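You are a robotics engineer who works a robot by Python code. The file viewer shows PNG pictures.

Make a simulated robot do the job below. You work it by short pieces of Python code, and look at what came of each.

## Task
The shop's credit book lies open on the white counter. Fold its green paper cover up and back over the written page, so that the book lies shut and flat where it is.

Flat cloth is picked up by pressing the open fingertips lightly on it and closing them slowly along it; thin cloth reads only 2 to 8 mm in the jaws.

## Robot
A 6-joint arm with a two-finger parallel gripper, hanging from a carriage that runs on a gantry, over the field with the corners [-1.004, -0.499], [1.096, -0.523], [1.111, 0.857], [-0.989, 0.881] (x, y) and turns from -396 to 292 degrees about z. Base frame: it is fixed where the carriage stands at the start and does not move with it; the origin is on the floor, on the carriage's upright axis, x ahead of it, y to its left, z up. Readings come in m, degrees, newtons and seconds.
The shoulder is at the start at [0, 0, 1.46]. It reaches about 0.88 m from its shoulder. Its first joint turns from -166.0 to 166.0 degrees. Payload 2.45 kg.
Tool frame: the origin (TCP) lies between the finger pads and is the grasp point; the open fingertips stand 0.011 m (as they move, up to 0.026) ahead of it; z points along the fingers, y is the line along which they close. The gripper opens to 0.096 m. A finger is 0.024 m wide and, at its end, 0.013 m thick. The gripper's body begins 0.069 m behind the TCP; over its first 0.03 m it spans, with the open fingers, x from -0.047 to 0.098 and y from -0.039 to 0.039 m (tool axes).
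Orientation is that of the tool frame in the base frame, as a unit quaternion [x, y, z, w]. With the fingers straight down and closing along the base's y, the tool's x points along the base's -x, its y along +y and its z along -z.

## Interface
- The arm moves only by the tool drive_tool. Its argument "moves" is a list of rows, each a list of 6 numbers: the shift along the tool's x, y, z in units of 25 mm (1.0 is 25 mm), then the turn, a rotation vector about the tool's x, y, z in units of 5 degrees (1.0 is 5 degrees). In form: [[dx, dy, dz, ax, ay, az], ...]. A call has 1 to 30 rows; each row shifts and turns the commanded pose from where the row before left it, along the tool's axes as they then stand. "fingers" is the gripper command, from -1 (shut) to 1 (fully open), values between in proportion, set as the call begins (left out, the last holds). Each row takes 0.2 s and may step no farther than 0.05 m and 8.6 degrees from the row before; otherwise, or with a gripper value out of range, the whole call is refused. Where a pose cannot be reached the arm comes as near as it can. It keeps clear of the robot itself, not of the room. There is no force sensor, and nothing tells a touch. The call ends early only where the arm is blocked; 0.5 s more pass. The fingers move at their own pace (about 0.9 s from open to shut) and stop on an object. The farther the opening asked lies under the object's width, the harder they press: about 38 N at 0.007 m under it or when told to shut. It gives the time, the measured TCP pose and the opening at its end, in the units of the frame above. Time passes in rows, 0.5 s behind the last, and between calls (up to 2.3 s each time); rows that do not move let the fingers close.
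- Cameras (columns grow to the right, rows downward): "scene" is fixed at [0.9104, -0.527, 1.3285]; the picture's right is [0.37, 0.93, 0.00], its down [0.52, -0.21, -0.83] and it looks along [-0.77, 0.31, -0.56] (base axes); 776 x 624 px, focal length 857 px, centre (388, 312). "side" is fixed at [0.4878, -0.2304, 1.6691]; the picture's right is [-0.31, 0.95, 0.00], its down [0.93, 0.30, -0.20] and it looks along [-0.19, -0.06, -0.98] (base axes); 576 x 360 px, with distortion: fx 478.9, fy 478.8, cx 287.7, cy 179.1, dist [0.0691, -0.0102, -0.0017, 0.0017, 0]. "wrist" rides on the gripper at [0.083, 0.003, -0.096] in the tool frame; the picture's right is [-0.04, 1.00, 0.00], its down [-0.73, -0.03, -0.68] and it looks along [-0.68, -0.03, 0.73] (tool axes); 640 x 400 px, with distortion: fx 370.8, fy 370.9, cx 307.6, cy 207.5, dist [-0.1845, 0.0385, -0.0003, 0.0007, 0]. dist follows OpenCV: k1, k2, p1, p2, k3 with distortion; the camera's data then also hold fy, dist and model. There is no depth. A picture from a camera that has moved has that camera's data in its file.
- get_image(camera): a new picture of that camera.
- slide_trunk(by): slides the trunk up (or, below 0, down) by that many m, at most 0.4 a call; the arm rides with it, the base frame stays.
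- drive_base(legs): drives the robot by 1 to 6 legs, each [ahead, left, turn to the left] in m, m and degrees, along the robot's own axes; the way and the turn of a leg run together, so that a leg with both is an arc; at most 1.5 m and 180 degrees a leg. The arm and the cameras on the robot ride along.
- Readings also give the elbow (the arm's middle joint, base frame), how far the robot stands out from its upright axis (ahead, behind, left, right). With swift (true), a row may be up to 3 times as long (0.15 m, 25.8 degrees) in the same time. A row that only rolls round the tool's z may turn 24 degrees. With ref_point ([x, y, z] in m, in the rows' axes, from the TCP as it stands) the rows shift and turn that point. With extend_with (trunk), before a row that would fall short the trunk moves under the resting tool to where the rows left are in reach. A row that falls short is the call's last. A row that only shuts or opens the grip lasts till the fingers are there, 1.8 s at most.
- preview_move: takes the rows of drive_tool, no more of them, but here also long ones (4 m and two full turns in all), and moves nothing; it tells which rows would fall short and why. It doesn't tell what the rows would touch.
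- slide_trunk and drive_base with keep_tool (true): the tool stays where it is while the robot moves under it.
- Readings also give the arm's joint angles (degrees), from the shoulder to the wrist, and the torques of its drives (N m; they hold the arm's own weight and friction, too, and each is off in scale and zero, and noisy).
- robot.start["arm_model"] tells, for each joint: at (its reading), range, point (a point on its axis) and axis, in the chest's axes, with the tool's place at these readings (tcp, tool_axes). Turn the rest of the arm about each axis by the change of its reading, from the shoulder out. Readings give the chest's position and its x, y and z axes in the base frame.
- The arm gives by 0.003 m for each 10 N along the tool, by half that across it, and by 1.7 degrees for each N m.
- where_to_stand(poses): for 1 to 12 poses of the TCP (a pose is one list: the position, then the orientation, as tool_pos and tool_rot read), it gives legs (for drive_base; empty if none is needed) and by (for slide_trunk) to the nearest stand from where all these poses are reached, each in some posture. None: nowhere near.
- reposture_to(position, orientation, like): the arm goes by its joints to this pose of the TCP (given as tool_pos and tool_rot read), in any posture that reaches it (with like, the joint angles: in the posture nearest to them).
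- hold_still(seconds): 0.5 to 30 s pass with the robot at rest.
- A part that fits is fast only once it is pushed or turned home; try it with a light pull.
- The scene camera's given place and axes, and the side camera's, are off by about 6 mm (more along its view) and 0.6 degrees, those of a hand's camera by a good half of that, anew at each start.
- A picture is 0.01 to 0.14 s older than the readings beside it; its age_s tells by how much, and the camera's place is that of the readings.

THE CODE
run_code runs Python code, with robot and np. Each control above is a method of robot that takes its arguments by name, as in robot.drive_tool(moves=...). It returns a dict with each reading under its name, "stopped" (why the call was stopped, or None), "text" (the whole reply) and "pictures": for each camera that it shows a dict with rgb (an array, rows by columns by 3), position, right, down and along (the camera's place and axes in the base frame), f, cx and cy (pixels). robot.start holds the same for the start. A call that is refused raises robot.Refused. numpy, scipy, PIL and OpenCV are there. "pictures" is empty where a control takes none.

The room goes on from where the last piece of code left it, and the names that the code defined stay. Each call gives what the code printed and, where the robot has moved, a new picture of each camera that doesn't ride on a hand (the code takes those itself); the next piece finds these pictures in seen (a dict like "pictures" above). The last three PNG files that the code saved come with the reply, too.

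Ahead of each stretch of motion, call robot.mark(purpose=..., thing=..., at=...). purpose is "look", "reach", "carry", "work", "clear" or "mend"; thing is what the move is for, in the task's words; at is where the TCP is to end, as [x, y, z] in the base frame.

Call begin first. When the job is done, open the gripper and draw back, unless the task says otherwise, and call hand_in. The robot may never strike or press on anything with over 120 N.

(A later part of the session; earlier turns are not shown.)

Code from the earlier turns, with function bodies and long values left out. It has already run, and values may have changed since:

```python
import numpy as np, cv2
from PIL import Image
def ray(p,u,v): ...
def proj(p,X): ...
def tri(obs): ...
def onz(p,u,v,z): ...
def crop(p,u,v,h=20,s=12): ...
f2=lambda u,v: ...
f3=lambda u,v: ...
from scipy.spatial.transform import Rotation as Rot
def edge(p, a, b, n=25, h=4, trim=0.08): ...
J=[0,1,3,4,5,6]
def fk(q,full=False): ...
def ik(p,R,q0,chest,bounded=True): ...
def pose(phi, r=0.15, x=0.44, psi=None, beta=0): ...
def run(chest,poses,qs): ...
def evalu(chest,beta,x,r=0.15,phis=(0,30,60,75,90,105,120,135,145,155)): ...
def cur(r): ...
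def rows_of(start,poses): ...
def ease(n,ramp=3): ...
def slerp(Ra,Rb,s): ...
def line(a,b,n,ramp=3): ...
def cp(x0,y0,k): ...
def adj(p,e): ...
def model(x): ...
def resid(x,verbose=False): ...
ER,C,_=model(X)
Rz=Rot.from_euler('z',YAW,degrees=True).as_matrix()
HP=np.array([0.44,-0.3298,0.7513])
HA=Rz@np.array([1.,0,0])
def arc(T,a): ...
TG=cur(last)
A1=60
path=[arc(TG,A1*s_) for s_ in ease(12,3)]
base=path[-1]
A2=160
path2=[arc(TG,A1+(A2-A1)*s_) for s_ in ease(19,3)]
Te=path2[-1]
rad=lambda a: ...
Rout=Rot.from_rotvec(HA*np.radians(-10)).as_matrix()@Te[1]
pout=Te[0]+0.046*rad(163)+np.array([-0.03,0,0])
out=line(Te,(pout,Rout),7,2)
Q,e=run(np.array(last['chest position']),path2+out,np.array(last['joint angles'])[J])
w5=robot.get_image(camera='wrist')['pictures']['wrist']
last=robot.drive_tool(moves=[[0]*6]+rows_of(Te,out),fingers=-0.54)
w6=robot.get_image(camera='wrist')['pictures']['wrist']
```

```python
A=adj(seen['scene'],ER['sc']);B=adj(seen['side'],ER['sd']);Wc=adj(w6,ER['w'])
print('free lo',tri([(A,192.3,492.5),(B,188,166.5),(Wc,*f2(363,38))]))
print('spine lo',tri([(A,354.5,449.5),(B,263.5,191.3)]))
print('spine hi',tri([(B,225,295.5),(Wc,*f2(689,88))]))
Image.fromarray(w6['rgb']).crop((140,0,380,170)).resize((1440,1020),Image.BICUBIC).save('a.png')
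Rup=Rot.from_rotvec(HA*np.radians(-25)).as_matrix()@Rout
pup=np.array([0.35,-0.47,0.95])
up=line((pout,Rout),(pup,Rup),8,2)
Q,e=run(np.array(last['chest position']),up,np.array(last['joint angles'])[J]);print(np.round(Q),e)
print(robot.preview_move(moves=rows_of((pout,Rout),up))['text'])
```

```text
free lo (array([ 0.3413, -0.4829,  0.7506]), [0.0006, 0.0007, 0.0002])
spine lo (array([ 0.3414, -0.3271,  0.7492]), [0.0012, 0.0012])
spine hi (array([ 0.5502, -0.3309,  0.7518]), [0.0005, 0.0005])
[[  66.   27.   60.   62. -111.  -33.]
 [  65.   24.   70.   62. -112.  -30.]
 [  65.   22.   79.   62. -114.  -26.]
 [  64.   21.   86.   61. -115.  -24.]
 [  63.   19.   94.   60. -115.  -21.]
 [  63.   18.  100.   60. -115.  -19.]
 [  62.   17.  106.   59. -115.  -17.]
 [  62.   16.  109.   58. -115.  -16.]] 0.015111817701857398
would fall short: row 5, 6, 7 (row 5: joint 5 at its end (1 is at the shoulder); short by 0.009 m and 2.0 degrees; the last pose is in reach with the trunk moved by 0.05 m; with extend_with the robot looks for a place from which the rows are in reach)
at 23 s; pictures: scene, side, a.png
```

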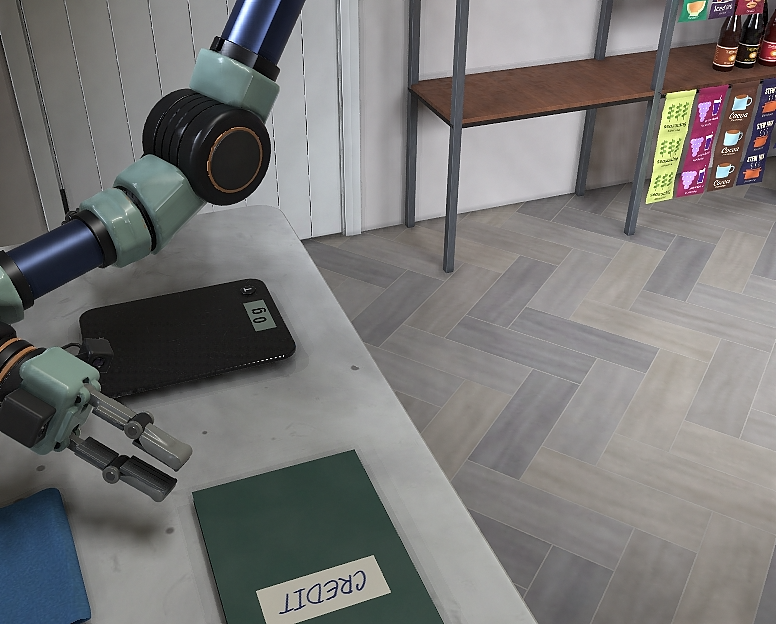

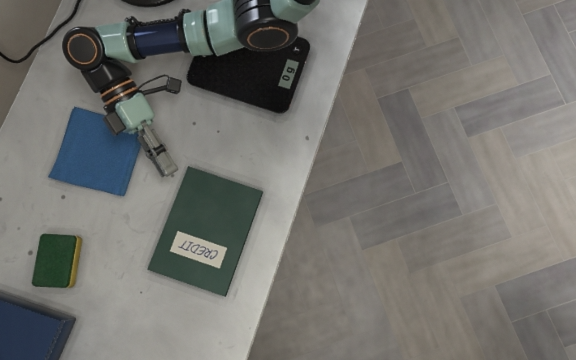

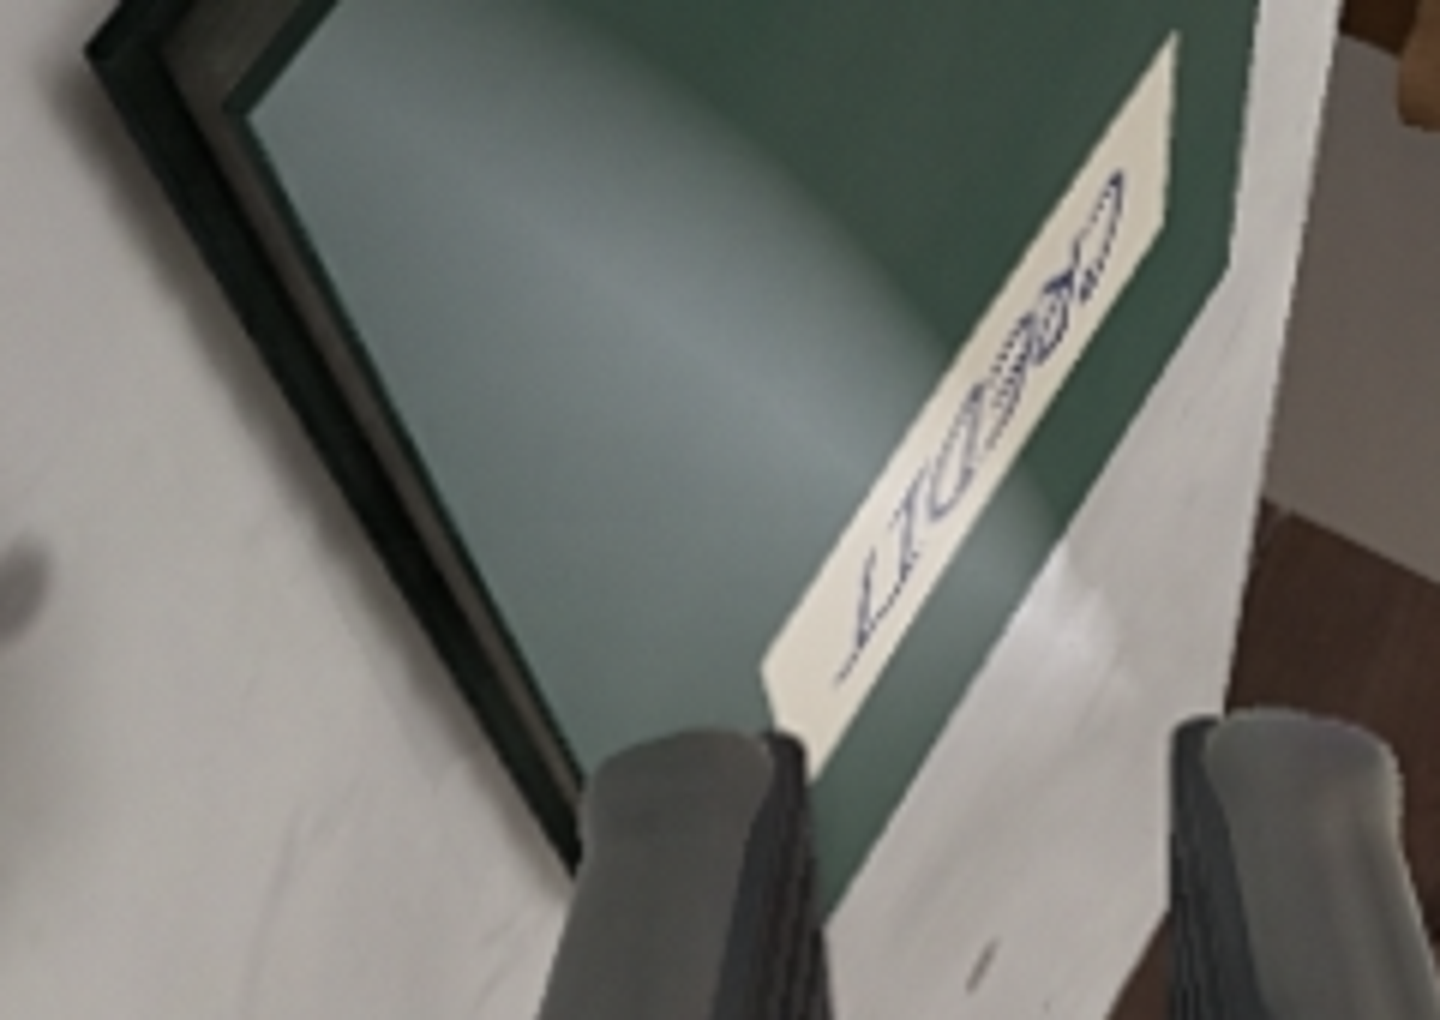

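```python
Rup=Rot.from_rotvec(HA*np.radians(-12)).as_matrix()@Rout@Rot.from_euler('y',-10,degrees=True).as_matrix()
pup=np.array([0.36,-0.48,0.95])
up=line((pout,Rout),(pup,Rup),7,2)
Q,e=run(np.array(last['chest position']),up,np.array(last['joint angles'])[J]);print(np.round(Q),e,Rup[:,2])
rows=rows_of((pout,Rout),up)
pv=robot.preview_move(moves=rows)['text'];print(pv)
if 'every row is in reach' in pv and e<1e-4:
    robot.mark(purpose='clear',thing="the shut credit book",at=[float(v) for v in pup])
    last=robot.drive_tool(moves=rows,fingers=1);print(last['text'])
```

```text
[[  66.   27.   60.   63. -111.  -33.]
 [  66.   24.   70.   65. -111.  -28.]
 [  66.   22.   78.   66. -111.  -24.]
 [  66.   20.   86.   67. -111.  -20.]
 [  65.   18.   92.   68. -111.  -16.]
 [  65.   17.   98.   69. -111.  -13.]
 [  65.   17.  101.   69. -111.  -11.]] 1.0574979101153933e-09 [ 0.7267  0.5088 -0.4615]
every row is in reach
clock: 25.1
tool_pos: [0.3572, -0.4794, 0.95]
tool_rot: [0.16, 0.838, 0.374, 0.363]
width: 0.0959
joint angles: [65.5, 16.7, 0.0, 101.6, 69.4, -110.9, -11.3]
joint torques: [0.01, 12.1, -0.72, 8.75, 1.21, 0.39, -0.04]
elbow: [0.0784, -0.3336, 0.9381]
joints allow a turn about the tool's z of: [180.0, -160.0]
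trunk travel left (down, up): [-0.301, 0.301]
robot x, y, heading: [0.0202, -0.2058, 0.3]
stands out: [0.353, 0.094, 0.094, 0.448]
chest position: [0.0207, -0.2093, 1.2684]
chest axes: [[1.0, 0.0043, 0.0], [-0.0043, 1.0, -0.0001], [0.0, 0.0001, 1.0]]
at 25 s; pictures: scene, side
```

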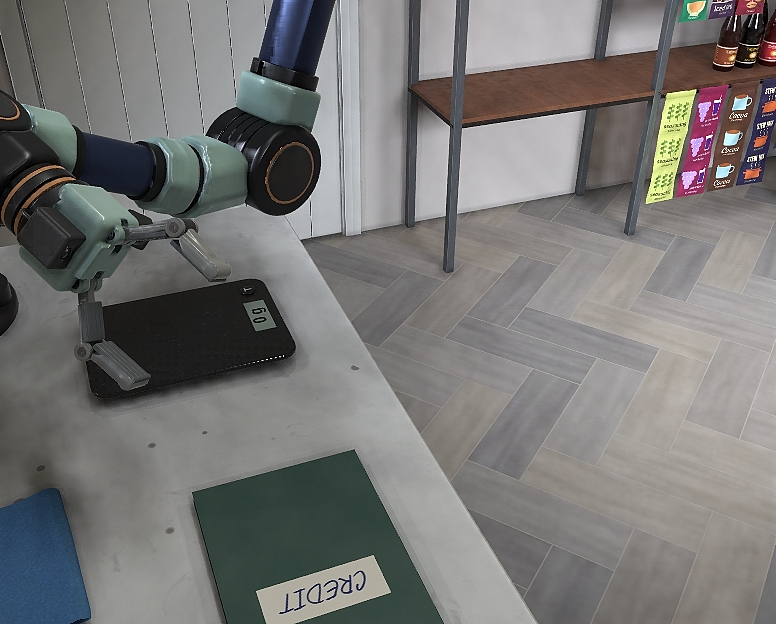

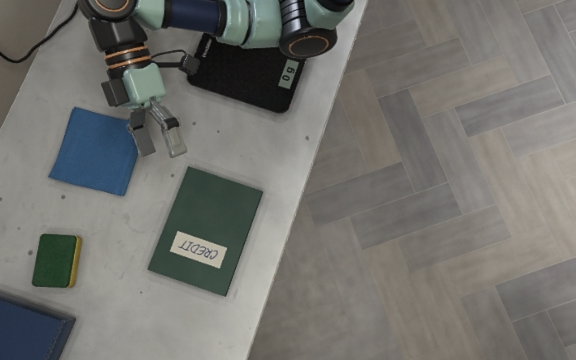

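Request:
hand_in()

```text
Handed in.
```

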